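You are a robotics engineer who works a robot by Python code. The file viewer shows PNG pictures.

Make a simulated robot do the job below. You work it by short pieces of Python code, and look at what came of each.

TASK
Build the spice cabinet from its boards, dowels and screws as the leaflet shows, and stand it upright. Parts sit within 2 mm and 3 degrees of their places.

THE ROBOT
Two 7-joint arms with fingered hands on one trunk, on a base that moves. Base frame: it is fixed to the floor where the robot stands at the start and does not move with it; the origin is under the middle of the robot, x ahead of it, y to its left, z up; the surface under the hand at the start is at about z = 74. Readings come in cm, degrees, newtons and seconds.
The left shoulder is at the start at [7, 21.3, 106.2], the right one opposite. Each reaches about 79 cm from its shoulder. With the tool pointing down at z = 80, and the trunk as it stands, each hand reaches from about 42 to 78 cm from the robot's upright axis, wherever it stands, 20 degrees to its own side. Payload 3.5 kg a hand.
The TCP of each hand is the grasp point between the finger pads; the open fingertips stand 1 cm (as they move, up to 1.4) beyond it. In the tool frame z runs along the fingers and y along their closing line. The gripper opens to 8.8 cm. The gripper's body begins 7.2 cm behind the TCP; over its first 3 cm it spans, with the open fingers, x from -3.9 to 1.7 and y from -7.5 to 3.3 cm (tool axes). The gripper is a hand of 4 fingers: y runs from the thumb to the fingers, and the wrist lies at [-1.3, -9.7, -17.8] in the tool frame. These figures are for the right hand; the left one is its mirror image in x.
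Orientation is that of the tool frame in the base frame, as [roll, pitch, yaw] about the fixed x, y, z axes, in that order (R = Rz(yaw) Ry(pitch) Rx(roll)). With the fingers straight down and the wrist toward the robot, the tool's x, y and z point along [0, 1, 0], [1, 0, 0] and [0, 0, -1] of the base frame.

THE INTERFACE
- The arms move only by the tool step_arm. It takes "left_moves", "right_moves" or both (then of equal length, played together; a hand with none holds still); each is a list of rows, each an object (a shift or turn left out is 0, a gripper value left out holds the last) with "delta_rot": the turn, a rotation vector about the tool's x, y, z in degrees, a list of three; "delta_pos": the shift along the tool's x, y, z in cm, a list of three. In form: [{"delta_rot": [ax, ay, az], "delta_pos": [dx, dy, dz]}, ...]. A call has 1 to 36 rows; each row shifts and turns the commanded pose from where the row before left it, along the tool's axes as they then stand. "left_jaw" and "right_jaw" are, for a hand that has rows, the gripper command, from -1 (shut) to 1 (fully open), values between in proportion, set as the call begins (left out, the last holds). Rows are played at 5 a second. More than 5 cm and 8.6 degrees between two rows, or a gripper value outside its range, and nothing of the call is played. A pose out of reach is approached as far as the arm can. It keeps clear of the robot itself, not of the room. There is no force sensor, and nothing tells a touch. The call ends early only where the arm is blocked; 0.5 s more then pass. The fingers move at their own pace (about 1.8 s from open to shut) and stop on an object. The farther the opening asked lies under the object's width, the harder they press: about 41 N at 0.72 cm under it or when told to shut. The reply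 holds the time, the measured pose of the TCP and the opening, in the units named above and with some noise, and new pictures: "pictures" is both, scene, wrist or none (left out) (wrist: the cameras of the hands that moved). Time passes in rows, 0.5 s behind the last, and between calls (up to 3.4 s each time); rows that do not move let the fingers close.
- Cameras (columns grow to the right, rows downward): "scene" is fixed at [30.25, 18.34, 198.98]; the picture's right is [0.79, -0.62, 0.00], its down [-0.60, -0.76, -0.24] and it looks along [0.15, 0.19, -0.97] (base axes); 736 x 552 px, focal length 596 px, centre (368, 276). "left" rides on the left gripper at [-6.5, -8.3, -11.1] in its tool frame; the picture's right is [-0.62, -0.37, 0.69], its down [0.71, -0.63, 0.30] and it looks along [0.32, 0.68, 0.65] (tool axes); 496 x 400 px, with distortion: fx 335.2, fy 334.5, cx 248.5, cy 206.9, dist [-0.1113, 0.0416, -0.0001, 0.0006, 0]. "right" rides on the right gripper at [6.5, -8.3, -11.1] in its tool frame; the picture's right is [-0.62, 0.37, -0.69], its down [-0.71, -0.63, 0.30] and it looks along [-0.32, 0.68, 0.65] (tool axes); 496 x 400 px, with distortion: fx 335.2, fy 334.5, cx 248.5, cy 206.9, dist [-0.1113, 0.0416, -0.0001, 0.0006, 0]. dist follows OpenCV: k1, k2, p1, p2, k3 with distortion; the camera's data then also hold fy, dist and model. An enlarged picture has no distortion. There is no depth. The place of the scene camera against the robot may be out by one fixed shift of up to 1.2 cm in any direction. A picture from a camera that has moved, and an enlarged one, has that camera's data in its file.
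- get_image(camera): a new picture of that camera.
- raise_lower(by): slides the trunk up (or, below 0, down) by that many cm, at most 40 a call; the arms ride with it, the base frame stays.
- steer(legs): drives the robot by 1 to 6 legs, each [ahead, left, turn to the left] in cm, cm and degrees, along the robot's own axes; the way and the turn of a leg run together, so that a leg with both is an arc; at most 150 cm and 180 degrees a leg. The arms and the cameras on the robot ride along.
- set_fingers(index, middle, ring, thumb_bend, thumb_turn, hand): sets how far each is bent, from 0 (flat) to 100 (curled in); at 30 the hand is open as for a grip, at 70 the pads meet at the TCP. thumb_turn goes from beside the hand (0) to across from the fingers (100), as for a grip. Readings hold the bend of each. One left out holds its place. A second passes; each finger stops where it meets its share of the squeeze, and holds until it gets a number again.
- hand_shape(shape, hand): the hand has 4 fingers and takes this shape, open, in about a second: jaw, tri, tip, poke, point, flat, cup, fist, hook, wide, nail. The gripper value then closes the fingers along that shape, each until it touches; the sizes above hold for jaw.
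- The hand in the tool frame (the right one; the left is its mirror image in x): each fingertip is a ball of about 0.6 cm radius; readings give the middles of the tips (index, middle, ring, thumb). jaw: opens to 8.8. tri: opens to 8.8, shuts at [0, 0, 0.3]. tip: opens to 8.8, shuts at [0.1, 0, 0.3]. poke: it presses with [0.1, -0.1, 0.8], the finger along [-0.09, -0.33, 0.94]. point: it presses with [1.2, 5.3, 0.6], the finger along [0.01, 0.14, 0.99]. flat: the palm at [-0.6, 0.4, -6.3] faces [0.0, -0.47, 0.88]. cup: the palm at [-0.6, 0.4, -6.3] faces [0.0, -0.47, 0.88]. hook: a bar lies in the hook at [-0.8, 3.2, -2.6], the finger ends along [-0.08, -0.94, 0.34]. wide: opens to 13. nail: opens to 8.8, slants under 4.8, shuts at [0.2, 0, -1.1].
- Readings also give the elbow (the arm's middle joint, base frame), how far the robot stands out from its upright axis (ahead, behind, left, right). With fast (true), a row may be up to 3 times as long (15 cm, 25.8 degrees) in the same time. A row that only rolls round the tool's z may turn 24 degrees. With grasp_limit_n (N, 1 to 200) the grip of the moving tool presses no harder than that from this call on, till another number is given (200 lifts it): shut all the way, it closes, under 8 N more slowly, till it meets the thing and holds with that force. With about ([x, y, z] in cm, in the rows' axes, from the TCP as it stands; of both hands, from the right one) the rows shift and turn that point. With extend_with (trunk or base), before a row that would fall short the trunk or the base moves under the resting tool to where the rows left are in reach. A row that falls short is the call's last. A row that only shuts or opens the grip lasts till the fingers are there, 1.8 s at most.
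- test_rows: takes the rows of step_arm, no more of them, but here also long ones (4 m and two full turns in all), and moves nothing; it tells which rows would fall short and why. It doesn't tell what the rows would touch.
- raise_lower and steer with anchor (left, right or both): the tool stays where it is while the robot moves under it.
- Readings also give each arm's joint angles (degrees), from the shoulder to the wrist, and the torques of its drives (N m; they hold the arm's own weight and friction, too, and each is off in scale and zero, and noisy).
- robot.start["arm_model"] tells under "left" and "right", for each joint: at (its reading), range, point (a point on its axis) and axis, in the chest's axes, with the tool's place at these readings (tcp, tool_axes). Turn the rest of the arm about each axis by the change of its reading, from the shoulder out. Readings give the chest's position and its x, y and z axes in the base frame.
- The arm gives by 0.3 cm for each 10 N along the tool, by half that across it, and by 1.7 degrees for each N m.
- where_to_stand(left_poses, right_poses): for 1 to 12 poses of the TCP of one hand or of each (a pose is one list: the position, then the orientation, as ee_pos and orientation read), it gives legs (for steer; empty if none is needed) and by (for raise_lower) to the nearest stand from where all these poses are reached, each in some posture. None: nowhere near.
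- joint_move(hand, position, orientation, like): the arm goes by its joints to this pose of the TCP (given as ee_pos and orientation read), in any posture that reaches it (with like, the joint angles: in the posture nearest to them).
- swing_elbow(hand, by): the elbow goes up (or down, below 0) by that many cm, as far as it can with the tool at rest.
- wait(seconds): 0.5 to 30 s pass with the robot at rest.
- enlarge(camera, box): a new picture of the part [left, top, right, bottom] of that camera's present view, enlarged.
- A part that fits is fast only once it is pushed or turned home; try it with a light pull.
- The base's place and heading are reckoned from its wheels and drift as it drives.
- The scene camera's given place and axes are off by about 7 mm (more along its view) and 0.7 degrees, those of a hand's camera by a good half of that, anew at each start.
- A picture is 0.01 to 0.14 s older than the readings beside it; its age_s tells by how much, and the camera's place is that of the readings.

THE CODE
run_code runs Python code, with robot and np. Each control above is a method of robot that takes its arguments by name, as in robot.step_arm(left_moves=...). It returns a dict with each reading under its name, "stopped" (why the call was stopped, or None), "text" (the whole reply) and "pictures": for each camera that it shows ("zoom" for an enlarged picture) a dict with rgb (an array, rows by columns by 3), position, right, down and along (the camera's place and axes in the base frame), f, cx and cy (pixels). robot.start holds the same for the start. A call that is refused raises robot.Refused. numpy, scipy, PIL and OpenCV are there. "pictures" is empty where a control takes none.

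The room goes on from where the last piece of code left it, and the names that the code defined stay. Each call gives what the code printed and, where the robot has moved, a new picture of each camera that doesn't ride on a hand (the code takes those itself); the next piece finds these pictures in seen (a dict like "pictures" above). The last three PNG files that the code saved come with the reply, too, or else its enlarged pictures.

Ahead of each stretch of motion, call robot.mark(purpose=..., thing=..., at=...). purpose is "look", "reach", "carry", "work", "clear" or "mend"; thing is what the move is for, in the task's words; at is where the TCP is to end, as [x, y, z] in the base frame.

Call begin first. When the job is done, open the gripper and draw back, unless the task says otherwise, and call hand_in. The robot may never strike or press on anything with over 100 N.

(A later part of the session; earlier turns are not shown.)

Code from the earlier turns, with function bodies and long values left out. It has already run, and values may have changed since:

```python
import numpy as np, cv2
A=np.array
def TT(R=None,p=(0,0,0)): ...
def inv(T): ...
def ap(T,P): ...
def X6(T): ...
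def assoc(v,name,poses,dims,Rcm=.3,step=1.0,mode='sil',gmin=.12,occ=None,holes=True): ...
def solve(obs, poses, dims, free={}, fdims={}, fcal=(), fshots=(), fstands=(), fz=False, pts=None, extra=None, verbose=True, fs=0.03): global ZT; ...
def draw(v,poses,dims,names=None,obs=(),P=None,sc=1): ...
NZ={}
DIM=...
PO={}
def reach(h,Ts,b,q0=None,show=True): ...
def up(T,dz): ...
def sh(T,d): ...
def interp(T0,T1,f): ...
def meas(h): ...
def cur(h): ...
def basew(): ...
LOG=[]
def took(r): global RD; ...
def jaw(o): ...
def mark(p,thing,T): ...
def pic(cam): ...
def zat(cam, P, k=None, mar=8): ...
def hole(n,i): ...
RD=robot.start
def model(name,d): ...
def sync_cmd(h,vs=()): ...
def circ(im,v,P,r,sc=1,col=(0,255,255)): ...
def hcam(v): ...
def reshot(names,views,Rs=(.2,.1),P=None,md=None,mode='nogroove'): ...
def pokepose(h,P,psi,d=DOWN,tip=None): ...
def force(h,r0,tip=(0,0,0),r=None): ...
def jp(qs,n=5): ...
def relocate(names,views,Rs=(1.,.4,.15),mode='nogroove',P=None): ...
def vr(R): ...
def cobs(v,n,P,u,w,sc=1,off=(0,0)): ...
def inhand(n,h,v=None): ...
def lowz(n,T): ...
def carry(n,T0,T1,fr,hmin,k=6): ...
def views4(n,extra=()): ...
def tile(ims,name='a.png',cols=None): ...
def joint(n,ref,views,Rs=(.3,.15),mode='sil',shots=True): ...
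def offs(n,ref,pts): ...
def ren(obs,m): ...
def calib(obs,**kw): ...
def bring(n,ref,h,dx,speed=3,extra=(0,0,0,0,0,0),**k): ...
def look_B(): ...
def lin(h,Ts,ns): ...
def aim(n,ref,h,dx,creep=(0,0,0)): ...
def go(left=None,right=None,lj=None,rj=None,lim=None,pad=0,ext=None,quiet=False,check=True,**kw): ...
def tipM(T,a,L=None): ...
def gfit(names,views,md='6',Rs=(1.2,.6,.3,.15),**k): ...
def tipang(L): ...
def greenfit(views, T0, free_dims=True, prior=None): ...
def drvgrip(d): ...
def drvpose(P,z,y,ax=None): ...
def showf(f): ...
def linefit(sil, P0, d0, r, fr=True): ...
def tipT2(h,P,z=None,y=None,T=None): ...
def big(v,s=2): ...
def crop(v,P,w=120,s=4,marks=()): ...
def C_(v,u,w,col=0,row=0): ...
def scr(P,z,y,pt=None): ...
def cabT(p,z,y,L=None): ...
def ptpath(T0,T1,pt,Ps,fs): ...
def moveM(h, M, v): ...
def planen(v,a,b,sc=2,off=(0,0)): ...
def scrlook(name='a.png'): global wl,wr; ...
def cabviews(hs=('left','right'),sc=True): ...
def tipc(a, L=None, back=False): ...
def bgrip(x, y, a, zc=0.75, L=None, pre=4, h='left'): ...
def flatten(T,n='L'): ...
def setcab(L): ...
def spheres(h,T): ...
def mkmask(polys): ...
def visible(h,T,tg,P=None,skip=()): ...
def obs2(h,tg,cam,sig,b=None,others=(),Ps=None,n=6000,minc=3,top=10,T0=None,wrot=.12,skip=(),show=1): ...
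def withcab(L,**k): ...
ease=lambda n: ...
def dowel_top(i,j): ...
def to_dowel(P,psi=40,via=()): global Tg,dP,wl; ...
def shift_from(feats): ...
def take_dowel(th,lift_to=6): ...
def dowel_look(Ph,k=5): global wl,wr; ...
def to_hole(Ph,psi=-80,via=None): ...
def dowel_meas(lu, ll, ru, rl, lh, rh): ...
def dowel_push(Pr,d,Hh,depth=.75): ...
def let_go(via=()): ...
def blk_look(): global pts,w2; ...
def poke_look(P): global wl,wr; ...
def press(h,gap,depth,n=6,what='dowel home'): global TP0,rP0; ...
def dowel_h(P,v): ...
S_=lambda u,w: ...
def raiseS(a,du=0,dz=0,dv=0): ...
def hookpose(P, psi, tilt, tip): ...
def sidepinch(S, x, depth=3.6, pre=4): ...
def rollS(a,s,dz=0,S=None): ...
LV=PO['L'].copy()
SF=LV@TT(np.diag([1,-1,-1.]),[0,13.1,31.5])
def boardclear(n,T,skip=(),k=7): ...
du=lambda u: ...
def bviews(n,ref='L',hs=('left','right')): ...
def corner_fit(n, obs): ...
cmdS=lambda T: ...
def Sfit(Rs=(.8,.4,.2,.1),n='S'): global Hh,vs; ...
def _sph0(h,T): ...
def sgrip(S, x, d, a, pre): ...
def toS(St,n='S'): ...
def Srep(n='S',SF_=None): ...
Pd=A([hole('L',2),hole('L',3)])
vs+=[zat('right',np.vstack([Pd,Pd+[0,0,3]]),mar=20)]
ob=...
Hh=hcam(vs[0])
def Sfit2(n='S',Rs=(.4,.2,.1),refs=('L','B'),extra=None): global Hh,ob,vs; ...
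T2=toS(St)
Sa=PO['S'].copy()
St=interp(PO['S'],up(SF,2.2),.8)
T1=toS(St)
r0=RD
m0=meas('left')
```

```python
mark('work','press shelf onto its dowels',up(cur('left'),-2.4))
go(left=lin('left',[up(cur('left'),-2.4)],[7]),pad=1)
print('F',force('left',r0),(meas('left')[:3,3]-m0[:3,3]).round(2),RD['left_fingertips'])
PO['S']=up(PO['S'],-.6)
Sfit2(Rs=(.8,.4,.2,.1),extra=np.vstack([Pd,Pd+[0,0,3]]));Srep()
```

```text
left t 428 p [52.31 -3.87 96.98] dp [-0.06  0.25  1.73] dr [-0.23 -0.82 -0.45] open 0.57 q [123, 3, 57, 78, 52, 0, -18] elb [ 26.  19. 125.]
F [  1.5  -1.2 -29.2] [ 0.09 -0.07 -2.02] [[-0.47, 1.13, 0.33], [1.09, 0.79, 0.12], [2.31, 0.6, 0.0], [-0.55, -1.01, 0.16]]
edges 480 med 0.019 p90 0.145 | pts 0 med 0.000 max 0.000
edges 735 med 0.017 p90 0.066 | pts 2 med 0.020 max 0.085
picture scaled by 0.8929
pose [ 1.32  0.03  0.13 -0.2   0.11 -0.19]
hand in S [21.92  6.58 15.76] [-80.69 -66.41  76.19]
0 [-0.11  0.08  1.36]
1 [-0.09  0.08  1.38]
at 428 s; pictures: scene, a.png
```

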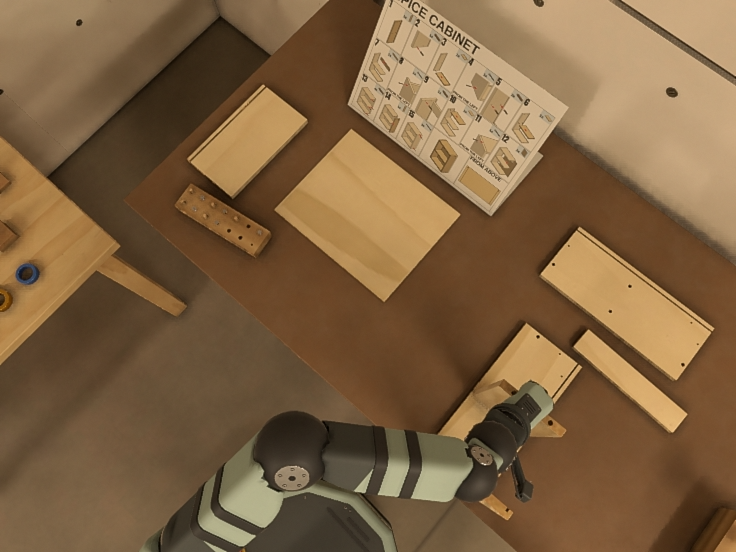

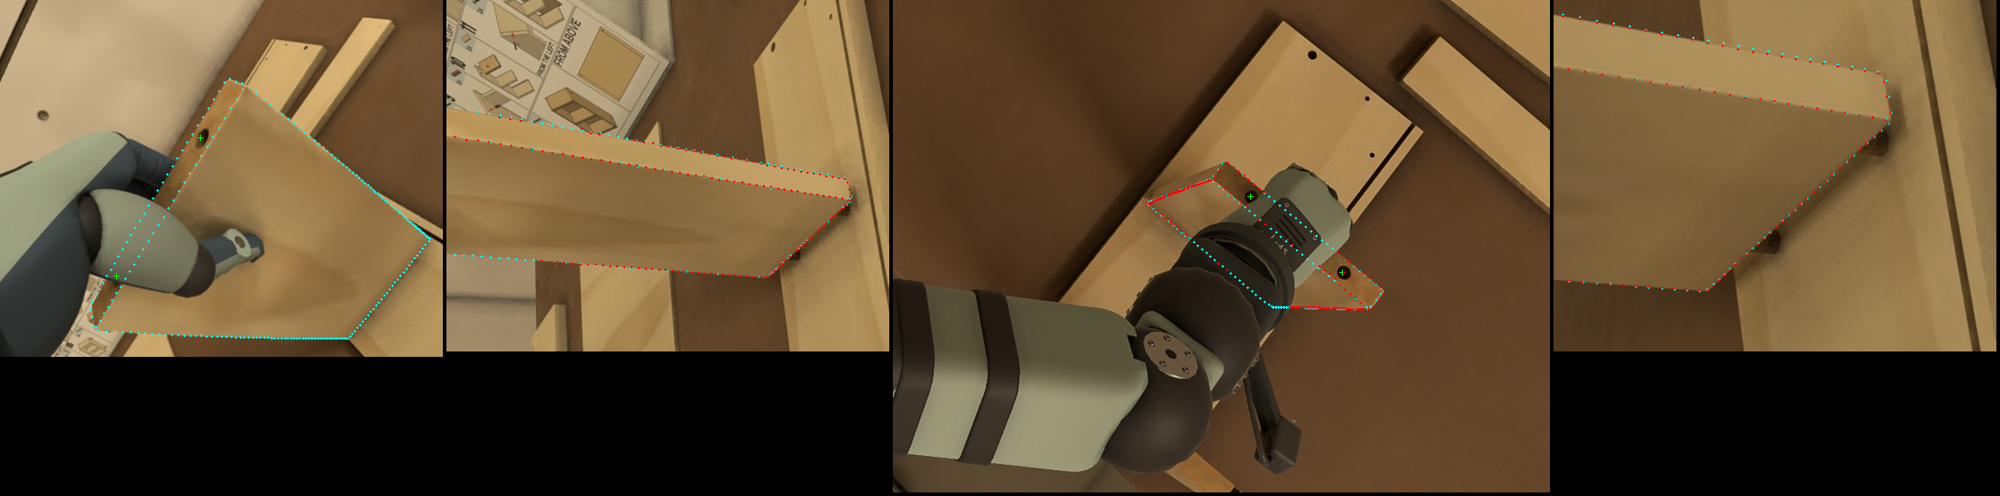

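```python
go(left=lin('left',[up(cur('left'),-2.6)],[7]),pad=1)
print('F',force('left',r0,(0,0,-6)),(meas('left')[:3,3]-m0[:3,3]).round(2),RD['left_fingertips'])
PO['S']=up(PO['S'],-.3)
Sfit2(Rs=(.8,.4,.2,.1),extra=np.vstack([Pd,Pd+[0,0,3]]));Srep()
```

```text
left t 430 p [52.31 -4.01 95.09] dp [-0.06  0.11  2.44] dr [-0.64 -1.35 -0.46] open 0.58 q [120, 3, 56, 79, 50, 3, -18] elb [ 26.  18. 124.]
F [  2.9  -1.5 -37.8] [ 0.08 -0.21 -3.91] [[-0.47, 1.13, 0.33], [1.09, 0.79, 0.12], [2.31, 0.6, 0.0], [-0.68, -0.96, 0.18]]
edges 750 med 0.008 p90 0.022 | pts 5 med 0.010 max 0.030
edges 736 med 0.011 p90 0.048 | pts 1 med 0.025 max 0.028
picture scaled by 0.8929
pose [ 0.97 -0.    0.01 -0.12  0.13 -0.24]
hand in S [20.02  6.53 15.74] [-81.02 -66.94  76.32]
0 [-0.    0.02  1.02]
1 [0.01 0.02 1.05]
at 430 s; pictures: scene, a.png
```

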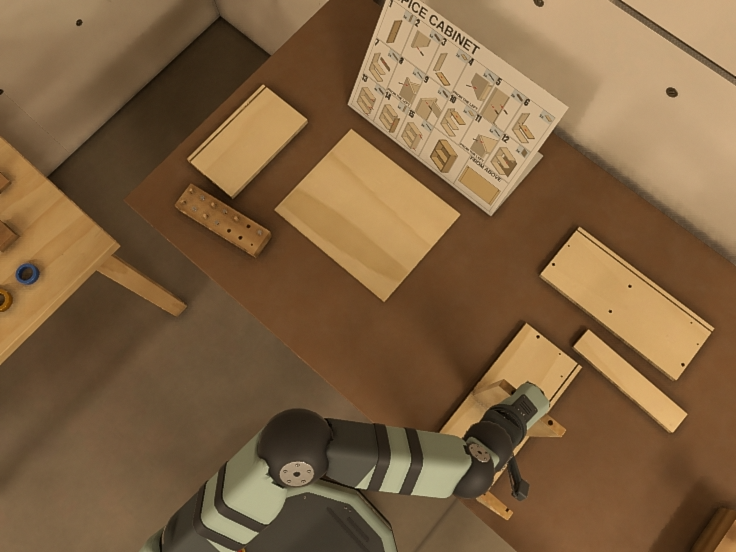

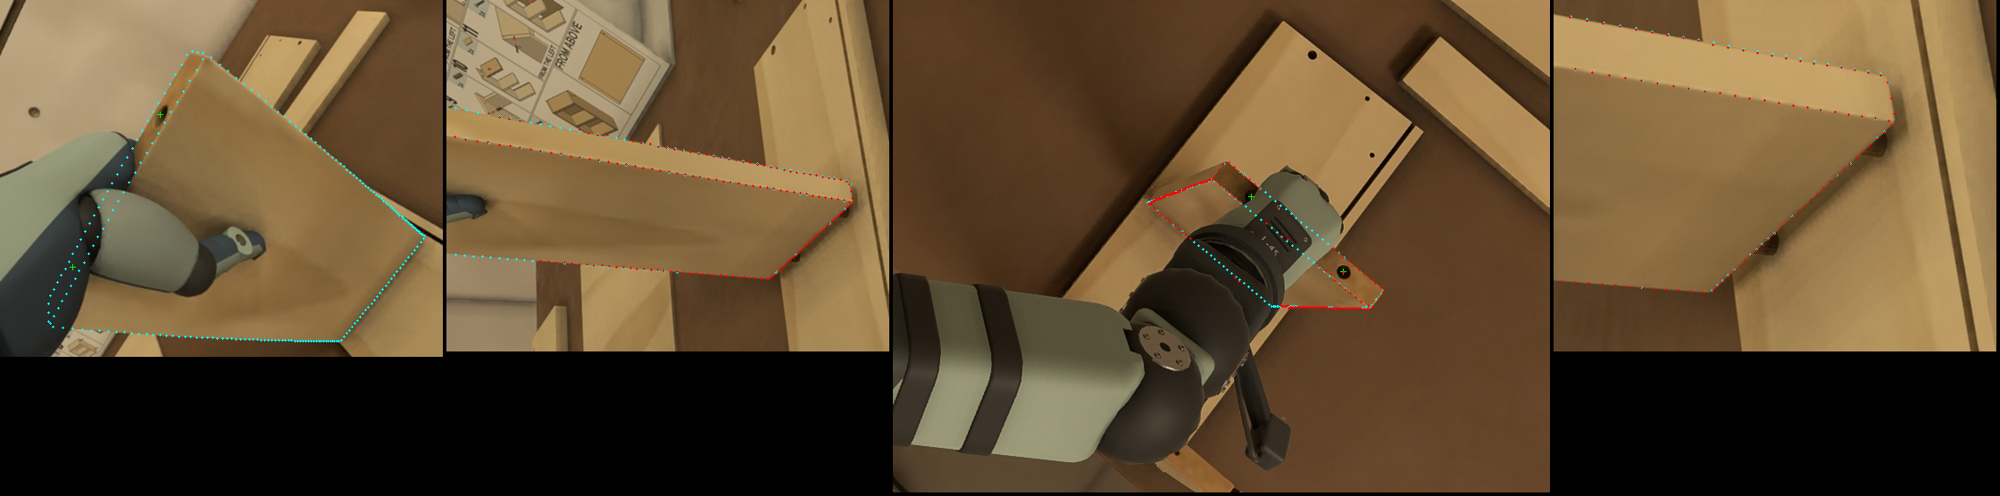

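```python
go(left=lin('left',[up(cur('left'),-1.6)],[5]),pad=1)
print('F',force('left',r0,(0,0,-6)),(meas('left')[:3,3]-m0[:3,3]).round(2),RD['left_fingertips'],RD['left_joint torques'])
PO['S']=up(PO['S'],-.4)
Sfit2(Rs=(.6,.4,.2,.1),extra=np.vstack([Pd,Pd+[0,0,3]]));Srep()
```

```text
STOPPED: stopped in row 6 (left hand): the arm was blocked; the commanded pose is now the measured one
['stopped in row 6 (left hand): the arm was blocked; the commanded pose is now the measured one']
left t 431 p [52.86 -4.25 94.8 ] dp [ 0.49 -0.13  3.75] dr [-1.27 -1.94 -0.75] open 0.55 q [121, 4, 55, 80, 49, 4, -17] elb [ 26.  19. 124.]
Traceback (most recent call last):
  File "code218", line 1, in <module>
    go(left=lin('left',[up(cur('left'),-1.6)],[5]),pad=1)
    ~~^^^^^^^^^^^^^^^^^^^^^^^^^^^^^^^^^^^^^^^^^^^^^^^^^^^
  File "code90", line 22, in go
    raise RuntimeError('stopped')
RuntimeError: stopped
at 431 s; pictures: scene
```

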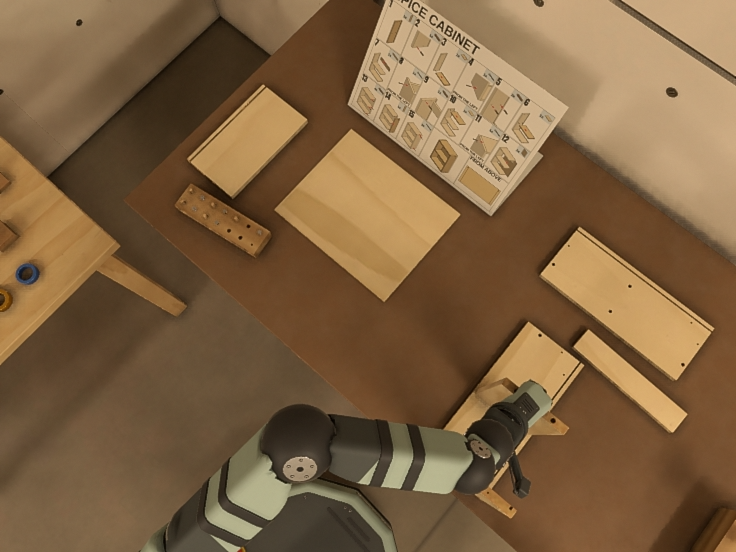

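```python
print(RD['text'][:1500])
print('F',force('left',r0,(0,0,-6)))
vs=bviews('S');L0=PO['L'].copy()
PS_=inv(L0)@PO['S']
for Rc in(.8,.4,.2,.1):
    ob=sum([assoc(v,k,PO,DIM,Rc,mode='sil',step=.6) for k in('L','B') for v in vs],[])
    solve(ob,PO,DIM,{('L','B'):'flat'},fshots=[vs[0]['shot'],vs[4]['shot']],fs=max(Rc/5,.025),verbose=Rc==.1)
print(X6(PO['L']@inv(L0)).round(2),(PO['L'][:3,3]-L0[:3,3]).round(2))
SFL=inv(LV)@SF;LV=PO['L'].copy();SF=LV@SFL;Pd=A([hole('L',2),hole('L',3)])
PO['S']=up(LV@PS_,-.3)
Sfit2(Rs=(.6,.4,.2,.1),extra=np.vstack([Pd,Pd+[0,0,3]]));Srep()
```

```text
time_s: 431.2
left_ee_pos: [52.69, 4.99, 94.8]
left_orientation: [175.1, 0.2, 88.8]
left_opening: 0.55
left_shape: jaw
left_bend: [66.0, 70.0, 70.0, 65.0, 97.0]
left_fingertips: [[-0.5, 1.1, 0.26], [1.09, 0.79, 0.12], [2.31, 0.6, 0.0], [-0.68, -0.96, 0.18]]
left_joint angles: [120.9, 3.5, 55.3, 79.9, 48.7, 4.0, -17.2]
left_joint torques: [11.92, 1.63, 2.5, -3.22, 0.02, 0.6, 0.22]
left_elbow: [22.11, 22.72, 123.85]
right_ee_pos: [37.6, -30.11, 89.87]
right_orientation: [-88.1, -45.2, 4.9]
right_opening: 2.54
right_shape: jaw
right_bend: [69.0, 52.0, 51.0, 60.0, 100.0]
right_fingertips: [[0.95, 1.1, -0.02], [-1.14, 2.66, 0.31], [-2.33, 2.74, -0.1], [-0.86, -2.12, 0.14]]
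right_joint angles: [98.1, 90.6, 59.7, 95.6, 19.9, -49.4, 3.2]
right_joint torques: [5.77, -0.95, 7.23, 1.66, -1.65, -0.95, 0.05]
right_elbow: [5.87, -50.99, 108.71]
left joints allow a turn about the tool's z of: [100.0, -40.0]
trunk travel left (down, up): [-66.5, 17.5]
robot x, y, heading: [-8.38, -0.93, 5.4]
stands out: [66.0, 26.5, 27.9, 56.4]
chest position: [-8.51, -1.29, 110.08]
chest axes: [[0.995, 0.1001, -0.0026], [-0.1001, 0.995, 0.0021], [0.0028, -0.0018, 1.0]]
stopped in row 6 (left hand): the arm was blocked; the commanded pose is now the measured one
F [ 4.9 -0.5 -8.8]
edges 640 med 0.012 p90 0.049 | pts 9 med 0.007 max 0.082
[ 0.55 -0.25 -0.   -0.   -0.    0.11] [ 0.54 -0.18  0.  ]
edges 750 med 0.008 p90 0.022 | pts 5 med 0.006 max 0.020
edges 745 med 0.014 p90 0.045 | pts 1 med 0.012 max 0.020
picture scaled by 0.8929
pose [ 0.66 -0.03  0.02 -0.05  0.23 -0.29]
hand in S [20.04  6.51 15.71] [-81.75 -67.66  76.63]
0 [-0.01 -0.02  0.74]
1 [-0.01 -0.02  0.78]
at 431 s; pictures: a.png
```

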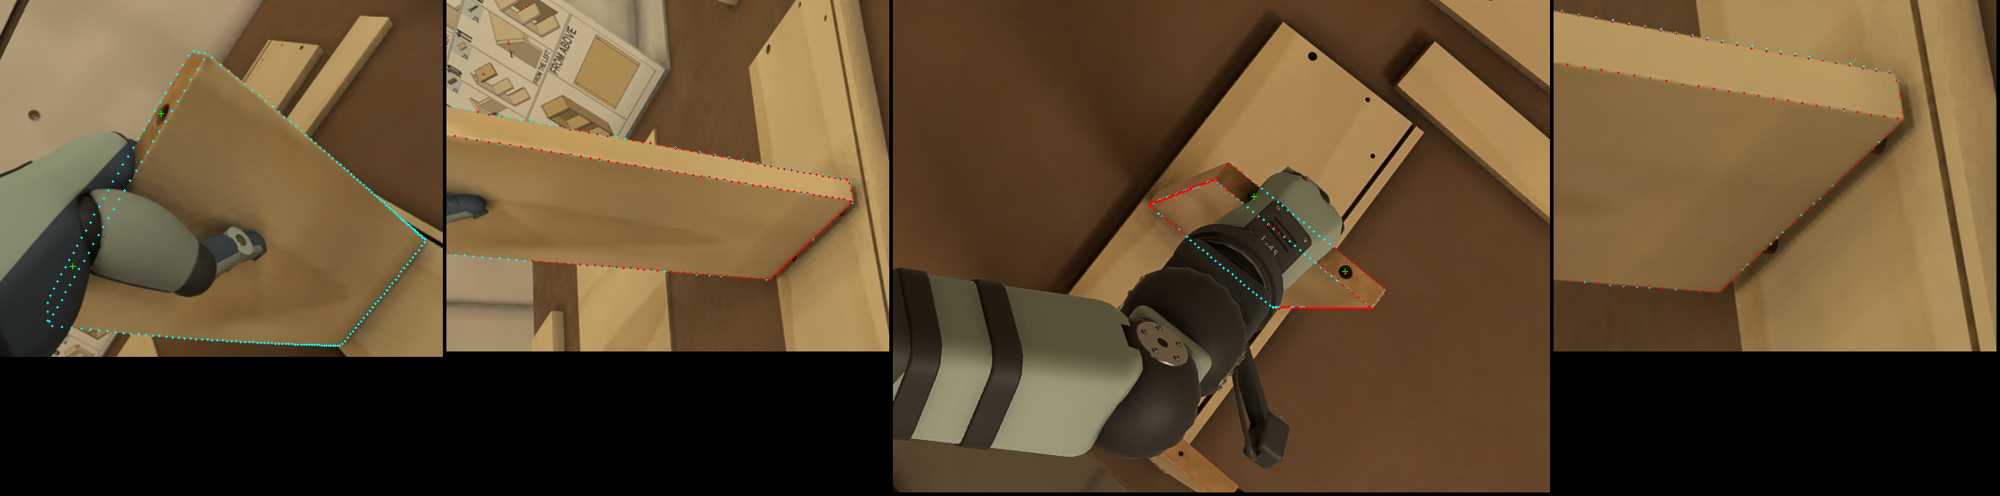

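```python
T0=cur('left');m=meas('left')
print(RD['left_joint angles'])
Ht=[ap(PO['S'],[26.5,y,15.75]) for y in(3.0,10.1)];print(np.round(Ht,2))
for psi in(-30,-15,0,15):
    print(psi);reach('left',[pokepose('left',H_,psi) for H_ in Ht],basew(),RD['left_joint angles'])
print([ (k['left_shape'],k['left_fingertips']) for k in LOG if k.get('left_shape')=='poke'][-4:])
```

```text
[120.9, 3.5, 55.3, 79.9, 48.7, 4.0, -17.2]
[[ 53.01  -7.97 101.22]
 [ 52.93  -0.87 101.26]]
-30
 q [119.  18.  67.  89.  36.  12. -39.] err 0.0 mar 41 elb [ 27.  26. 123.] wr [ 41.   2. 115.]
 q [118.  31.  70.  97.  36.  11. -46.] err 0.0 mar 47 elb [ 26.  32. 122.] wr [ 41.   9. 115.]
-15
 q [121.  10.  68.  88.  49.  20. -20.] err 0.0 mar 33 elb [ 27.  22. 124.] wr [ 39.  -1. 115.]
 q [122.  24.  67.  98.  48.  21. -25.] err 0.0 mar 36 elb [ 26.  29. 124.] wr [ 39.   6. 115.]
0
 q [126.  -2.  62.  82.  60.  17.   1.] err 0.0 mar 21 elb [ 25.  16. 126.] wr [ 38.  -5. 115.]
 q [130.  10.  57.  96.  56.  19.   1.] err 0.0 mar 28 elb [ 24.  22. 128.] wr [ 38.   2. 115.]
15
 q [126. -14.  58.  70.  71.   9.  14.] err 0.0 mar 9 elb [ 23.  10. 125.] wr [ 38.  -9. 115.]
 q [134.  -4.  51.  89.  64.  10.  20.] err 0.0 mar 19 elb [ 23.  15. 129.] wr [ 38.  -2. 115.]
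[('poke', [[-0.11, -0.23, 0.29], [0.78, -0.27, -4.01], [2.09, -0.63, -4.65], [-0.55, -0.31, -3.39]]), ('poke', [[-0.11, -0.23, 0.29], [0.78, -0.27, -4.01], [2.09, -0.63, -4.65], [-0.42, -0.23, -3.35]]), ('poke', [[-0.2, -0.03, 0.14], [0.78, -0.27, -4.01], [2.09, -0.63, -4.65], [-0.42, -0.23, -3.35]]), ('poke', [[-0.2, -0.03, 0.14], [0.78, -0.27, -4.01], [2.09, -0.63, -4.65], [-0.42, -0.23, -3.35]])]
at 431 s; pictures: none, as the robot has not moved
```

```python
T0=cur('left');psi=-15
Tp=[pokepose('left',H_,psi) for H_ in Ht]
mark('clear','shelf',up(T0,9))
go(left=A([up(T0,.3)]*3+list(lin('left',[up(T0,4),up(interp(T0,Tp[1],.0),8.3),up(Tp[1],3.0)],[3,2,4]))),lj=jaw(3.0))
took(robot.hand_shape(shape='poke',hand='left'))
mark('reach','shelf (over its dowel)',Tp[1])
go(left=lin('left',[up(Tp[1],.7)],[3]))
Sfit2(Rs=(.4,.2,.1),extra=np.vstack([Pd,Pd+[0,0,3]]));Srep()
Ht=[ap(PO['S'],[26.5,y,15.75]) for y in(3.0,10.1)]
ft=ap(Hh,RD['left_fingertips'][0]);print(ft-Ht[1])
wl=zat('left',[Ht[1],Ht[1]+[0,0,1]],k=4);im=big(draw(wl,PO,DIM,['S'])).copy();circ(im,wl,ft,.6,2);tile([im],'b.png')
```

```text
left t 434 p [ 52.96  -0.38 104.41] dp [ 0.15  0.28 -0.63] dr [0.18 0.41 0.64] open 3.06 q [131, 20, 58, 96, 42, 14, -20] elb [ 23.  27. 128.]
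left t 437 p [ 52.91  -0.58 102.19] dp [ 0.09  0.07 -0.55] dr [0.38 0.35 0.64] open 0.01 q [129, 20, 56, 98, 40, 17, -20] elb [ 24.  27. 127.]
edges 795 med 0.009 p90 0.030 | pts 6 med 0.009 max 0.021
edges 633 med 0.013 p90 0.047 | pts 2 med 0.021 max 0.040
picture scaled by 0.8929
pose [ 0.74 -0.04  0.03 -0.12 -0.07 -0.26]
hand in S [27.48 10.06 15.56] [-90.74 -80.92  77.79]
0 [-0.02 -0.02  0.73]
1 [-0.01 -0.02  0.77]
[ 0.21368391 -0.34906114  0.78150207]
at 437 s; pictures: scene, a.png, b.png
```

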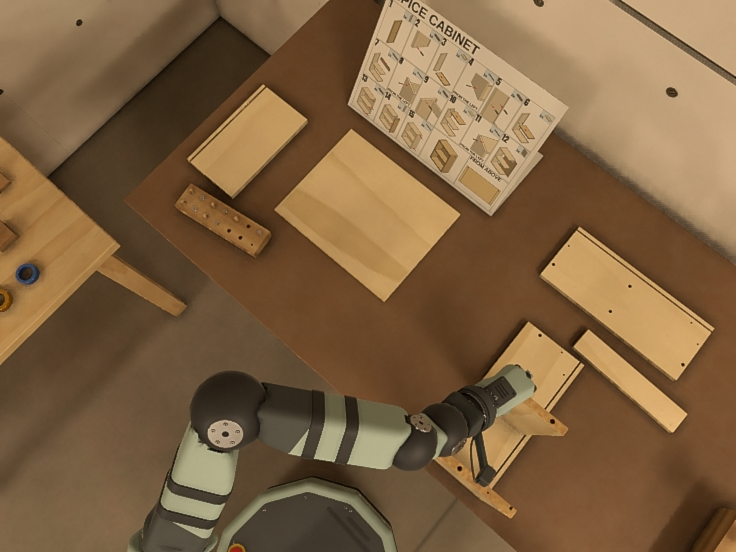

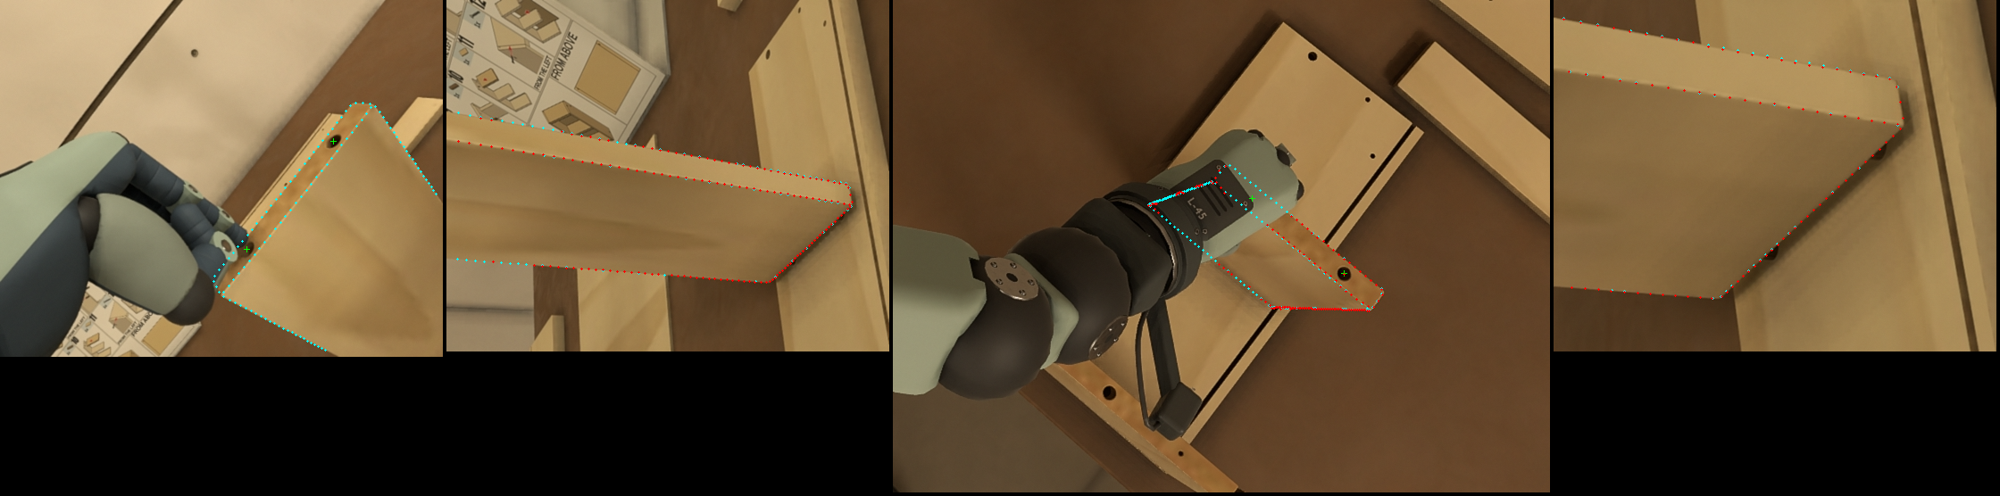

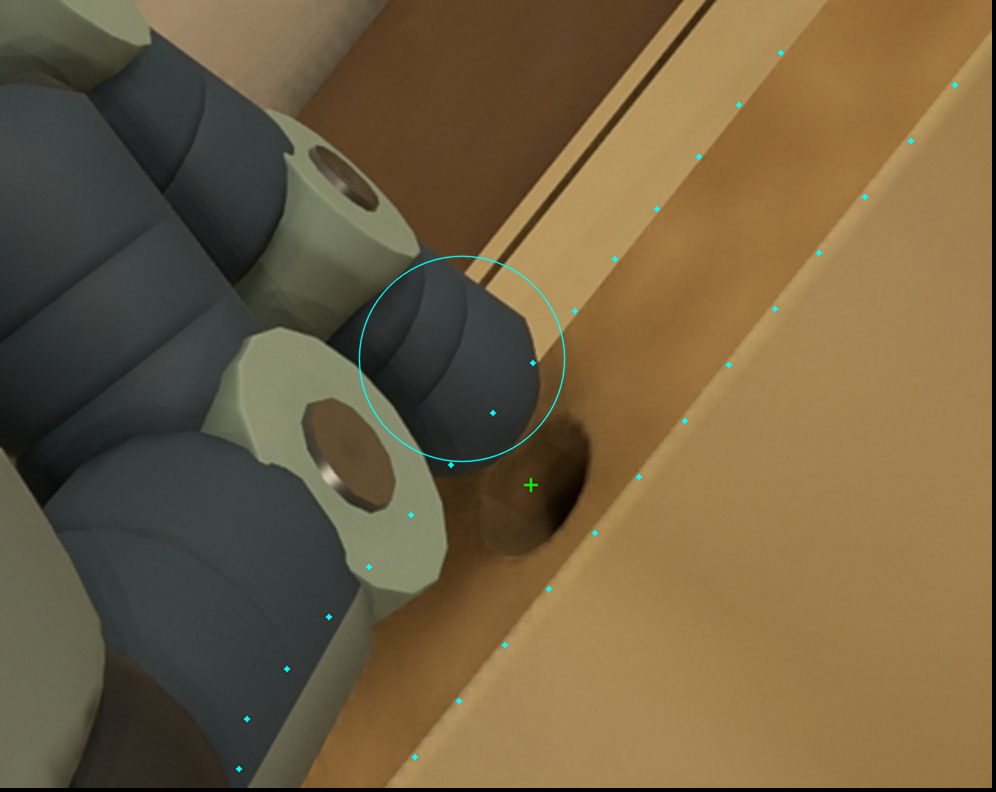

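```python
sync_cmd('left',vs)
T1=sh(cur('left'),[-.15,.25,0]);rP0=RD;m0=meas('left')
mark('work','press shelf over its front dowel',up(T1,-3.5))
go(left=lin('left',[T1,up(T1,-3.5)],[1,8]),pad=1)
print('F',force('left',rP0),'moved',(meas('left')[:3,3]-m0[:3,3]).round(2),RD['left_fingertips'][0])
Sfit2(Rs=(.4,.2,.1),extra=np.vstack([Pd,Pd+[0,0,3]]));Srep()
```

```text
left t 439 p [ 52.55  -0.31 101.82] dp [-0.21  0.08  3.13] dr [-1.47 -3.07  0.16] open 0.01 q [128, 21, 55, 100, 37, 22, -20] elb [ 24.  28. 126.]
F [  0.8  -5.5 -42.9] moved [-0.36  0.27 -0.37] [-0.11, 0.26, 0.32]
edges 818 med 0.009 p90 0.035 | pts 6 med 0.009 max 0.030
edges 643 med 0.011 p90 0.046 | pts 2 med 0.035 max 0.053
picture scaled by 0.8929
pose [ 0.63 -0.02  0.02 -0.13  0.29 -0.15]
hand in S [27.02 10.37 16.08] [-92.95 -84.14  76.38]
0 [-0.01  0.01  0.72]
1 [0.01 0.01 0.74]
at 439 s; pictures: scene, a.png
```

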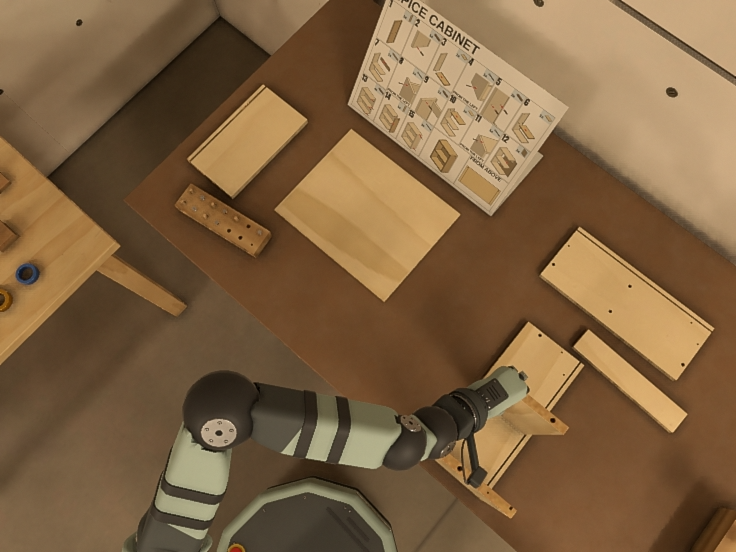

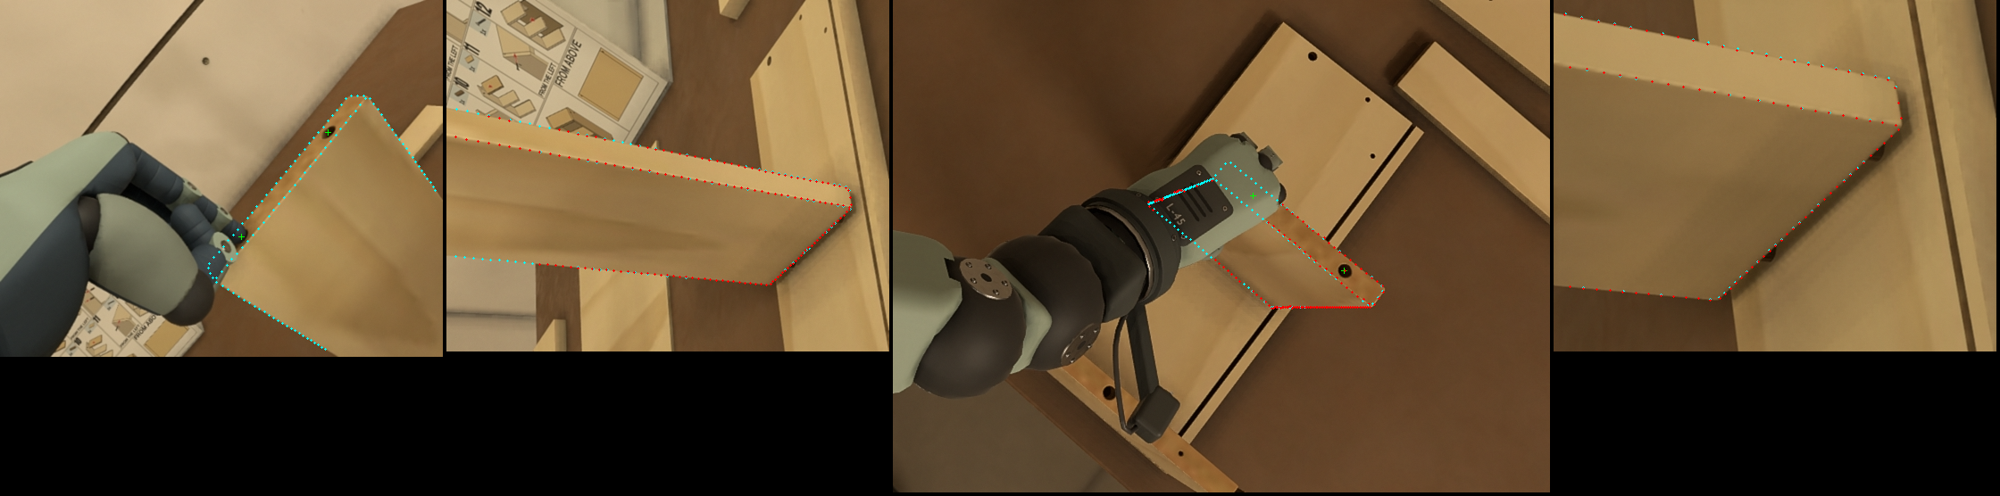

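```python
T1=sh(cur('left'),[-.05,.45,-.1])
go(left=lin('left',[T1],[3]),pad=1)
print('F',force('left',rP0),'moved',(meas('left')[:3,3]-m0[:3,3]).round(2),RD['left_fingertips'][0])
Sfit2(Rs=(.4,.2,.1),extra=np.vstack([Pd,Pd+[0,0,3]]));Srep()
```

```text
left t 441 p [ 52.65  -0.25 101.75] dp [-0.05 -0.31  3.16] dr [-1.57 -2.73  0.14] open 0.01 q [128, 21, 55, 100, 37, 22, -21] elb [ 24.  28. 126.]
F [ -2.9  -0.8 -41.9] moved [-0.25  0.33 -0.44] [-0.14, 0.13, 0.25]
edges 810 med 0.008 p90 0.036 | pts 6 med 0.011 max 0.027
edges 631 med 0.011 p90 0.046 | pts 2 med 0.028 max 0.056
picture scaled by 0.8929
pose [ 0.78 -0.06  0.02 -0.16 -0.11  0.22]
hand in S [27.02 10.33 15.82] [-92.63 -83.74  76.61]
0 [-0.02 -0.01  0.73]
1 [ 0.   -0.01  0.71]
at 441 s; pictures: scene, a.png
```

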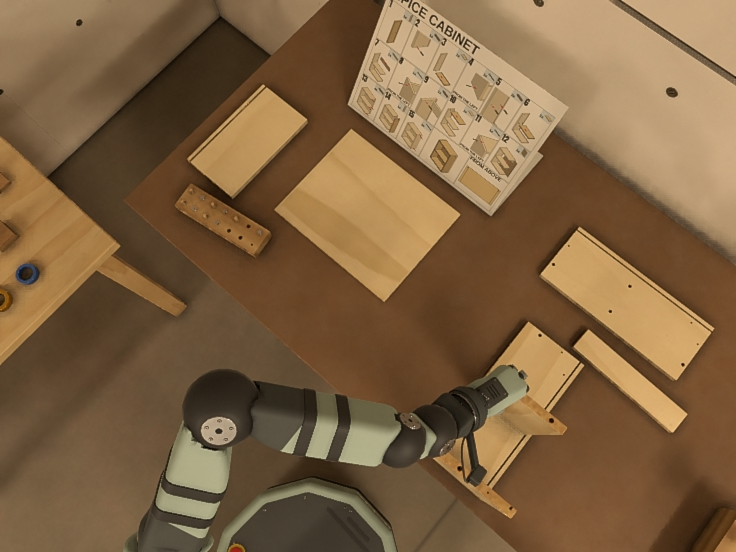

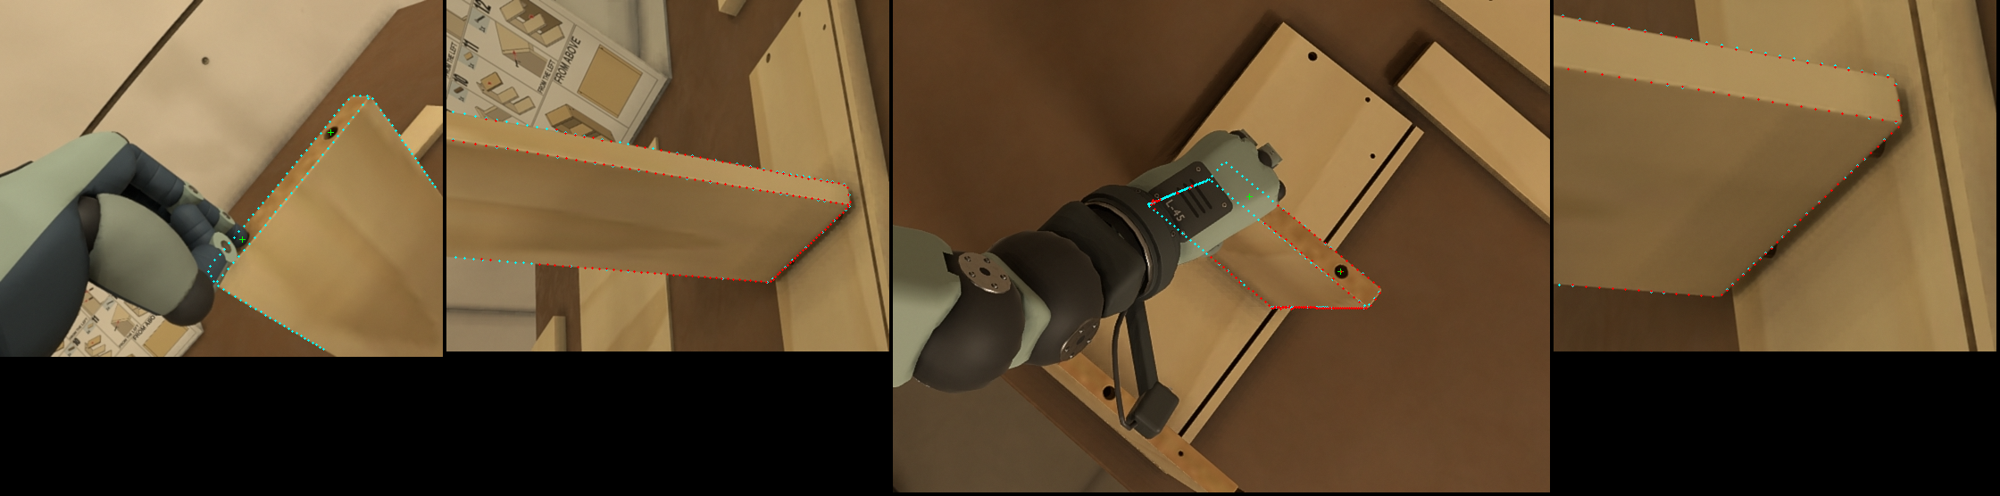

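```python
Tn=sh(cur('left'),[.12,0,0])
def rock(Tn,n,a,b,dz,k=3,ax=A([0,1,0.]),h='left'):
    W=[]
    for i in range(n): W+=[sh(Tn,ax*b+[0,0,-dz*(i+.5)]),sh(Tn,ax*a+[0,0,-dz*(i+1)])]
    go(**{h:lin(h,W,[k]*len(W))},quiet=False);return up(Tn,-dz*n)
Tn=rock(Tn,2,.4,-1.5,.1)
print('F',force('left',rP0),'moved',(meas('left')[:3,3]-m0[:3,3]).round(2),RD['left_fingertips'][0])
PO['S']=up(PO['S'],-.15)
Sfit2(Rs=(.4,.2,.1),extra=np.vstack([Pd,Pd+[0,0,3]]));Srep()
```

```text
left t 444 p [ 52.64   0.   101.44] dp [-0.19 -0.46  3.05] dr [-1.71 -2.79 -0.35] open 0.01 q [127, 22, 55, 100, 36, 22, -22] elb [ 24.  28. 126.]
F [  1.2   1.9 -41.8] moved [-0.27  0.59 -0.75] [-0.18, 0.2, 0.33]
edges 813 med 0.009 p90 0.038 | pts 6 med 0.009 max 0.025
edges 637 med 0.010 p90 0.043 | pts 2 med 0.025 max 0.063
picture scaled by 0.8929
pose [ 0.55 -0.06  0.03 -0.13  0.12  0.41]
hand in S [26.98 10.36 15.96] [-93.18 -83.41  76.78]
0 [-0.01 -0.01  0.56]
1 [ 0.   -0.01  0.51]
at 443 s; pictures: scene, a.png
```

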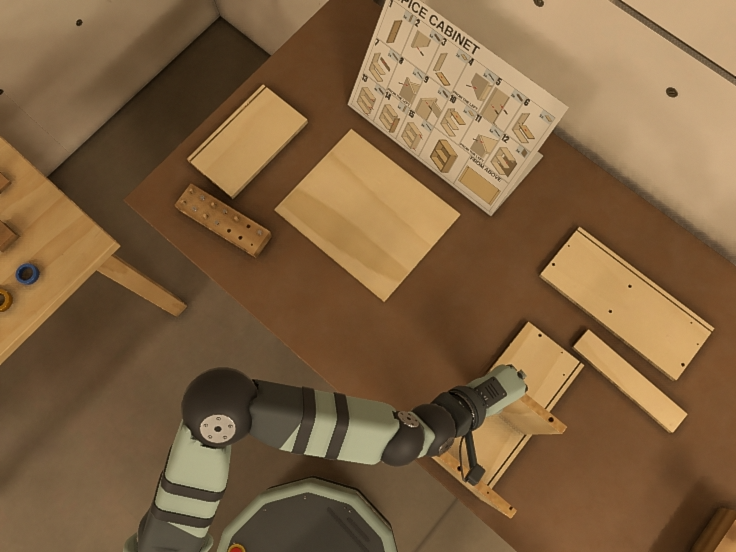

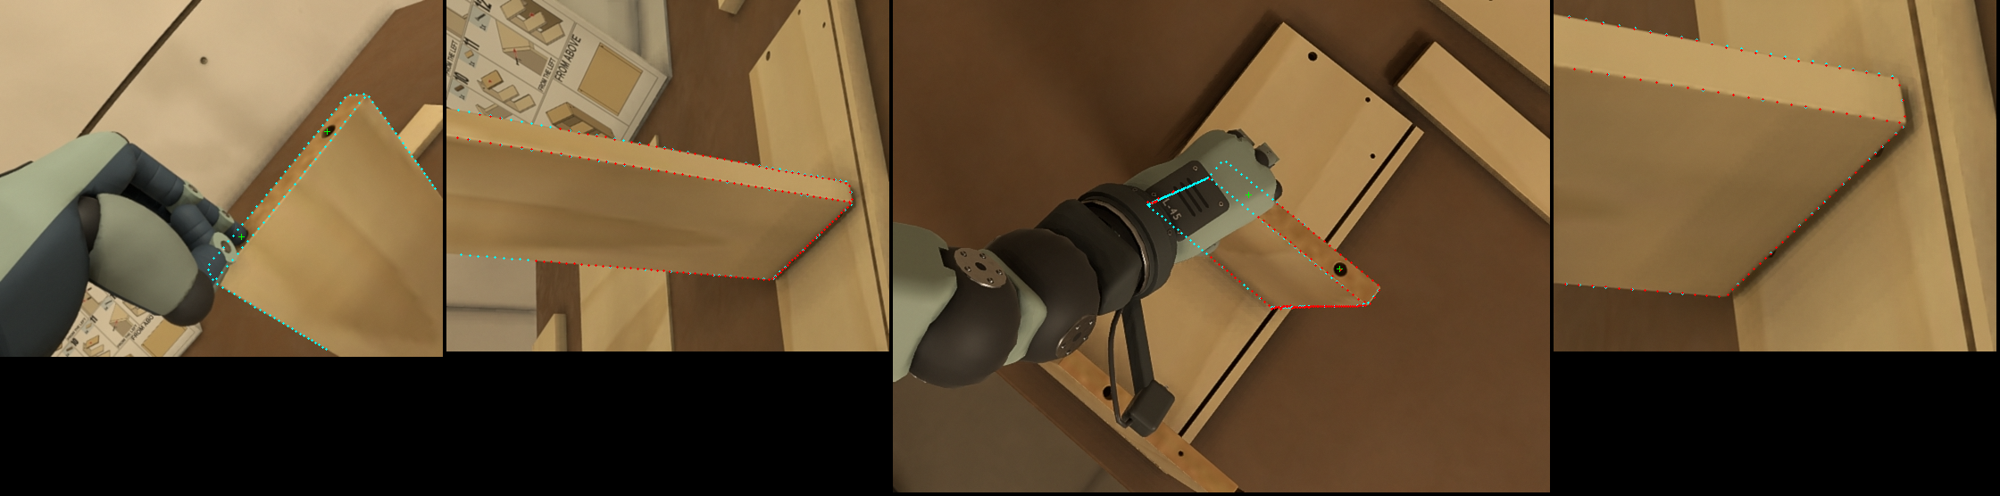

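```python
Tn=rock(Tn,4,.55,-1.75,.13)
print('F',force('left',rP0),'moved',(meas('left')[:3,3]-m0[:3,3]).round(2),RD['left_fingertips'][0])
PO['S']=up(PO['S'],-.35)
Sfit2(Rs=(.4,.2,.1),extra=np.vstack([Pd,Pd+[0,0,3]]));Srep()
```

```text
left t 449 p [ 52.56  -0.23 101.11] dp [-0.26 -0.84  3.24] dr [-1.87 -2.95 -0.63] open 0.01 q [126, 23, 55, 101, 36, 23, -23] elb [ 24.  29. 125.]
F [  3.7   5.7 -42.6] moved [-0.34  0.36 -1.08] [-0.09, 0.5, 0.36]
edges 827 med 0.011 p90 0.038 | pts 6 med 0.009 max 0.024
edges 646 med 0.014 p90 0.051 | pts 2 med 0.024 max 0.044
picture scaled by 0.8929
pose [-0.05 -0.04  0.03 -0.13  0.41  0.35]
hand in S [26.96 10.22 16.28] [-93.63 -83.92  76.85]
0 [-0.01  0.    0.04]
1 [ 0.  0. -0.]
at 449 s; pictures: scene, a.png
```

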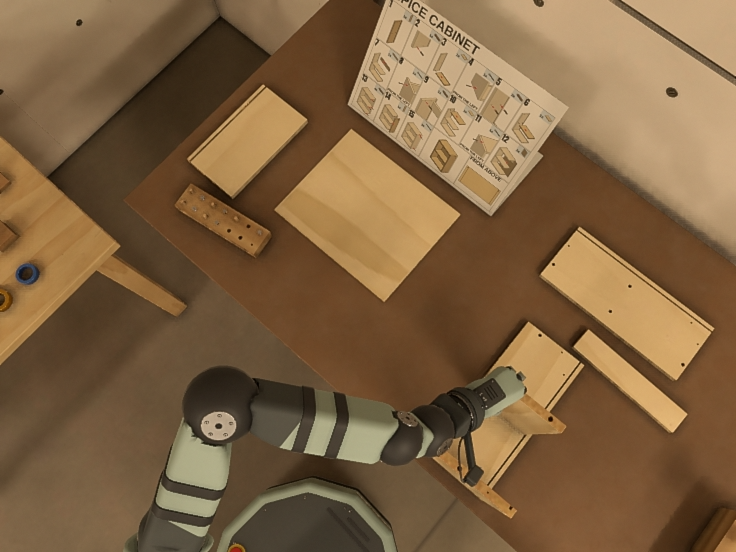

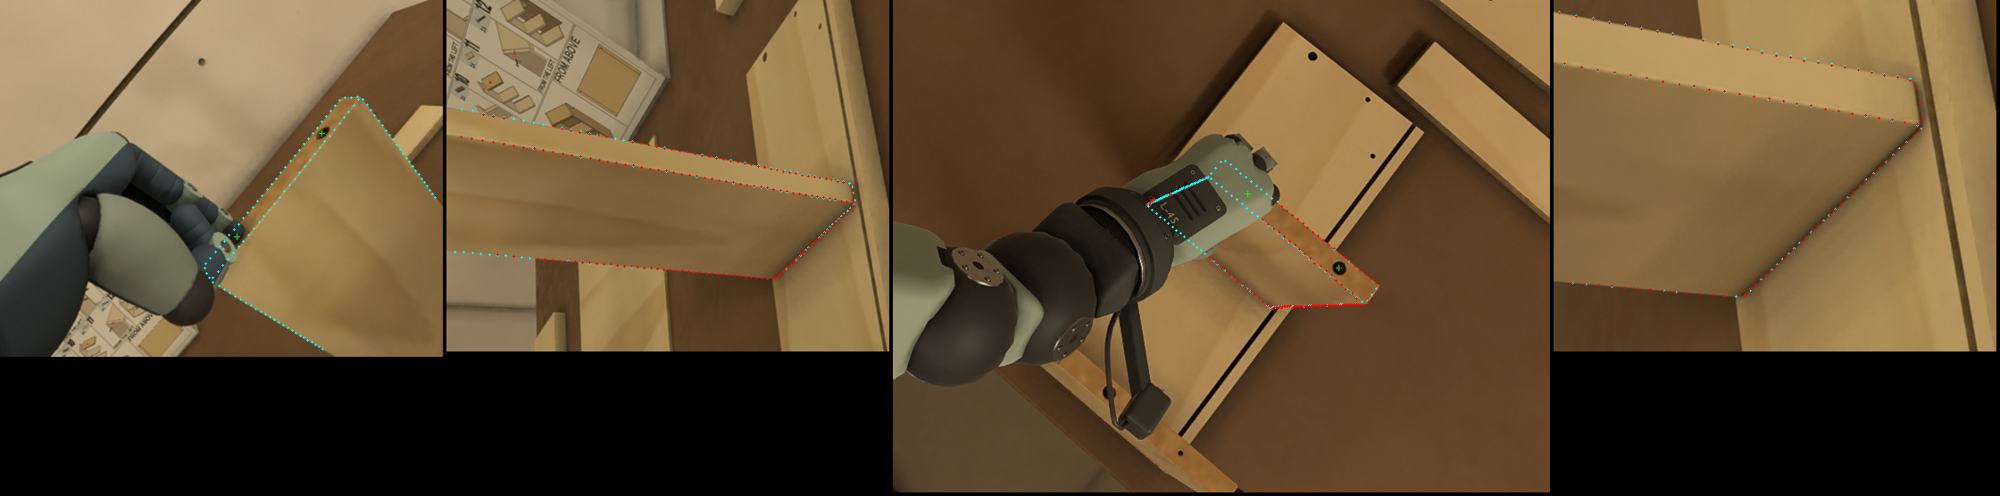

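```python
c0=ap(LV,[1.5,12.63,15]);c1=ap(LV,[1.5,.47,15])
w1=zat('right',c0,k=6);w2=zat('right',c1,k=6)
tile([crop(w1,c0,w=100,s=5,marks=[c0,c0+[0,0,.2],c0+[1.5,0,0],c0+[1.5,0,.2]]),crop(w2,c1,w=100,s=5,marks=[c1,c1+[0,0,.2]])],'a.png')
print([hh for hh in model('S',DIM)['holes']])
```

```text
picture scaled by 0.9960
[(array([ 1.5 ,  3.  , 15.75]), array([-1., -0., -0.]), 0.41), (array([ 1.5 , 10.1 , 15.75]), array([-1., -0., -0.]), 0.41), (array([26.5 ,  3.  , 15.75]), array([1., 0., 0.]), 0.41), (array([26.5 , 10.1 , 15.75]), array([1., 0., 0.]), 0.41)]
at 449 s; pictures: a.png
```

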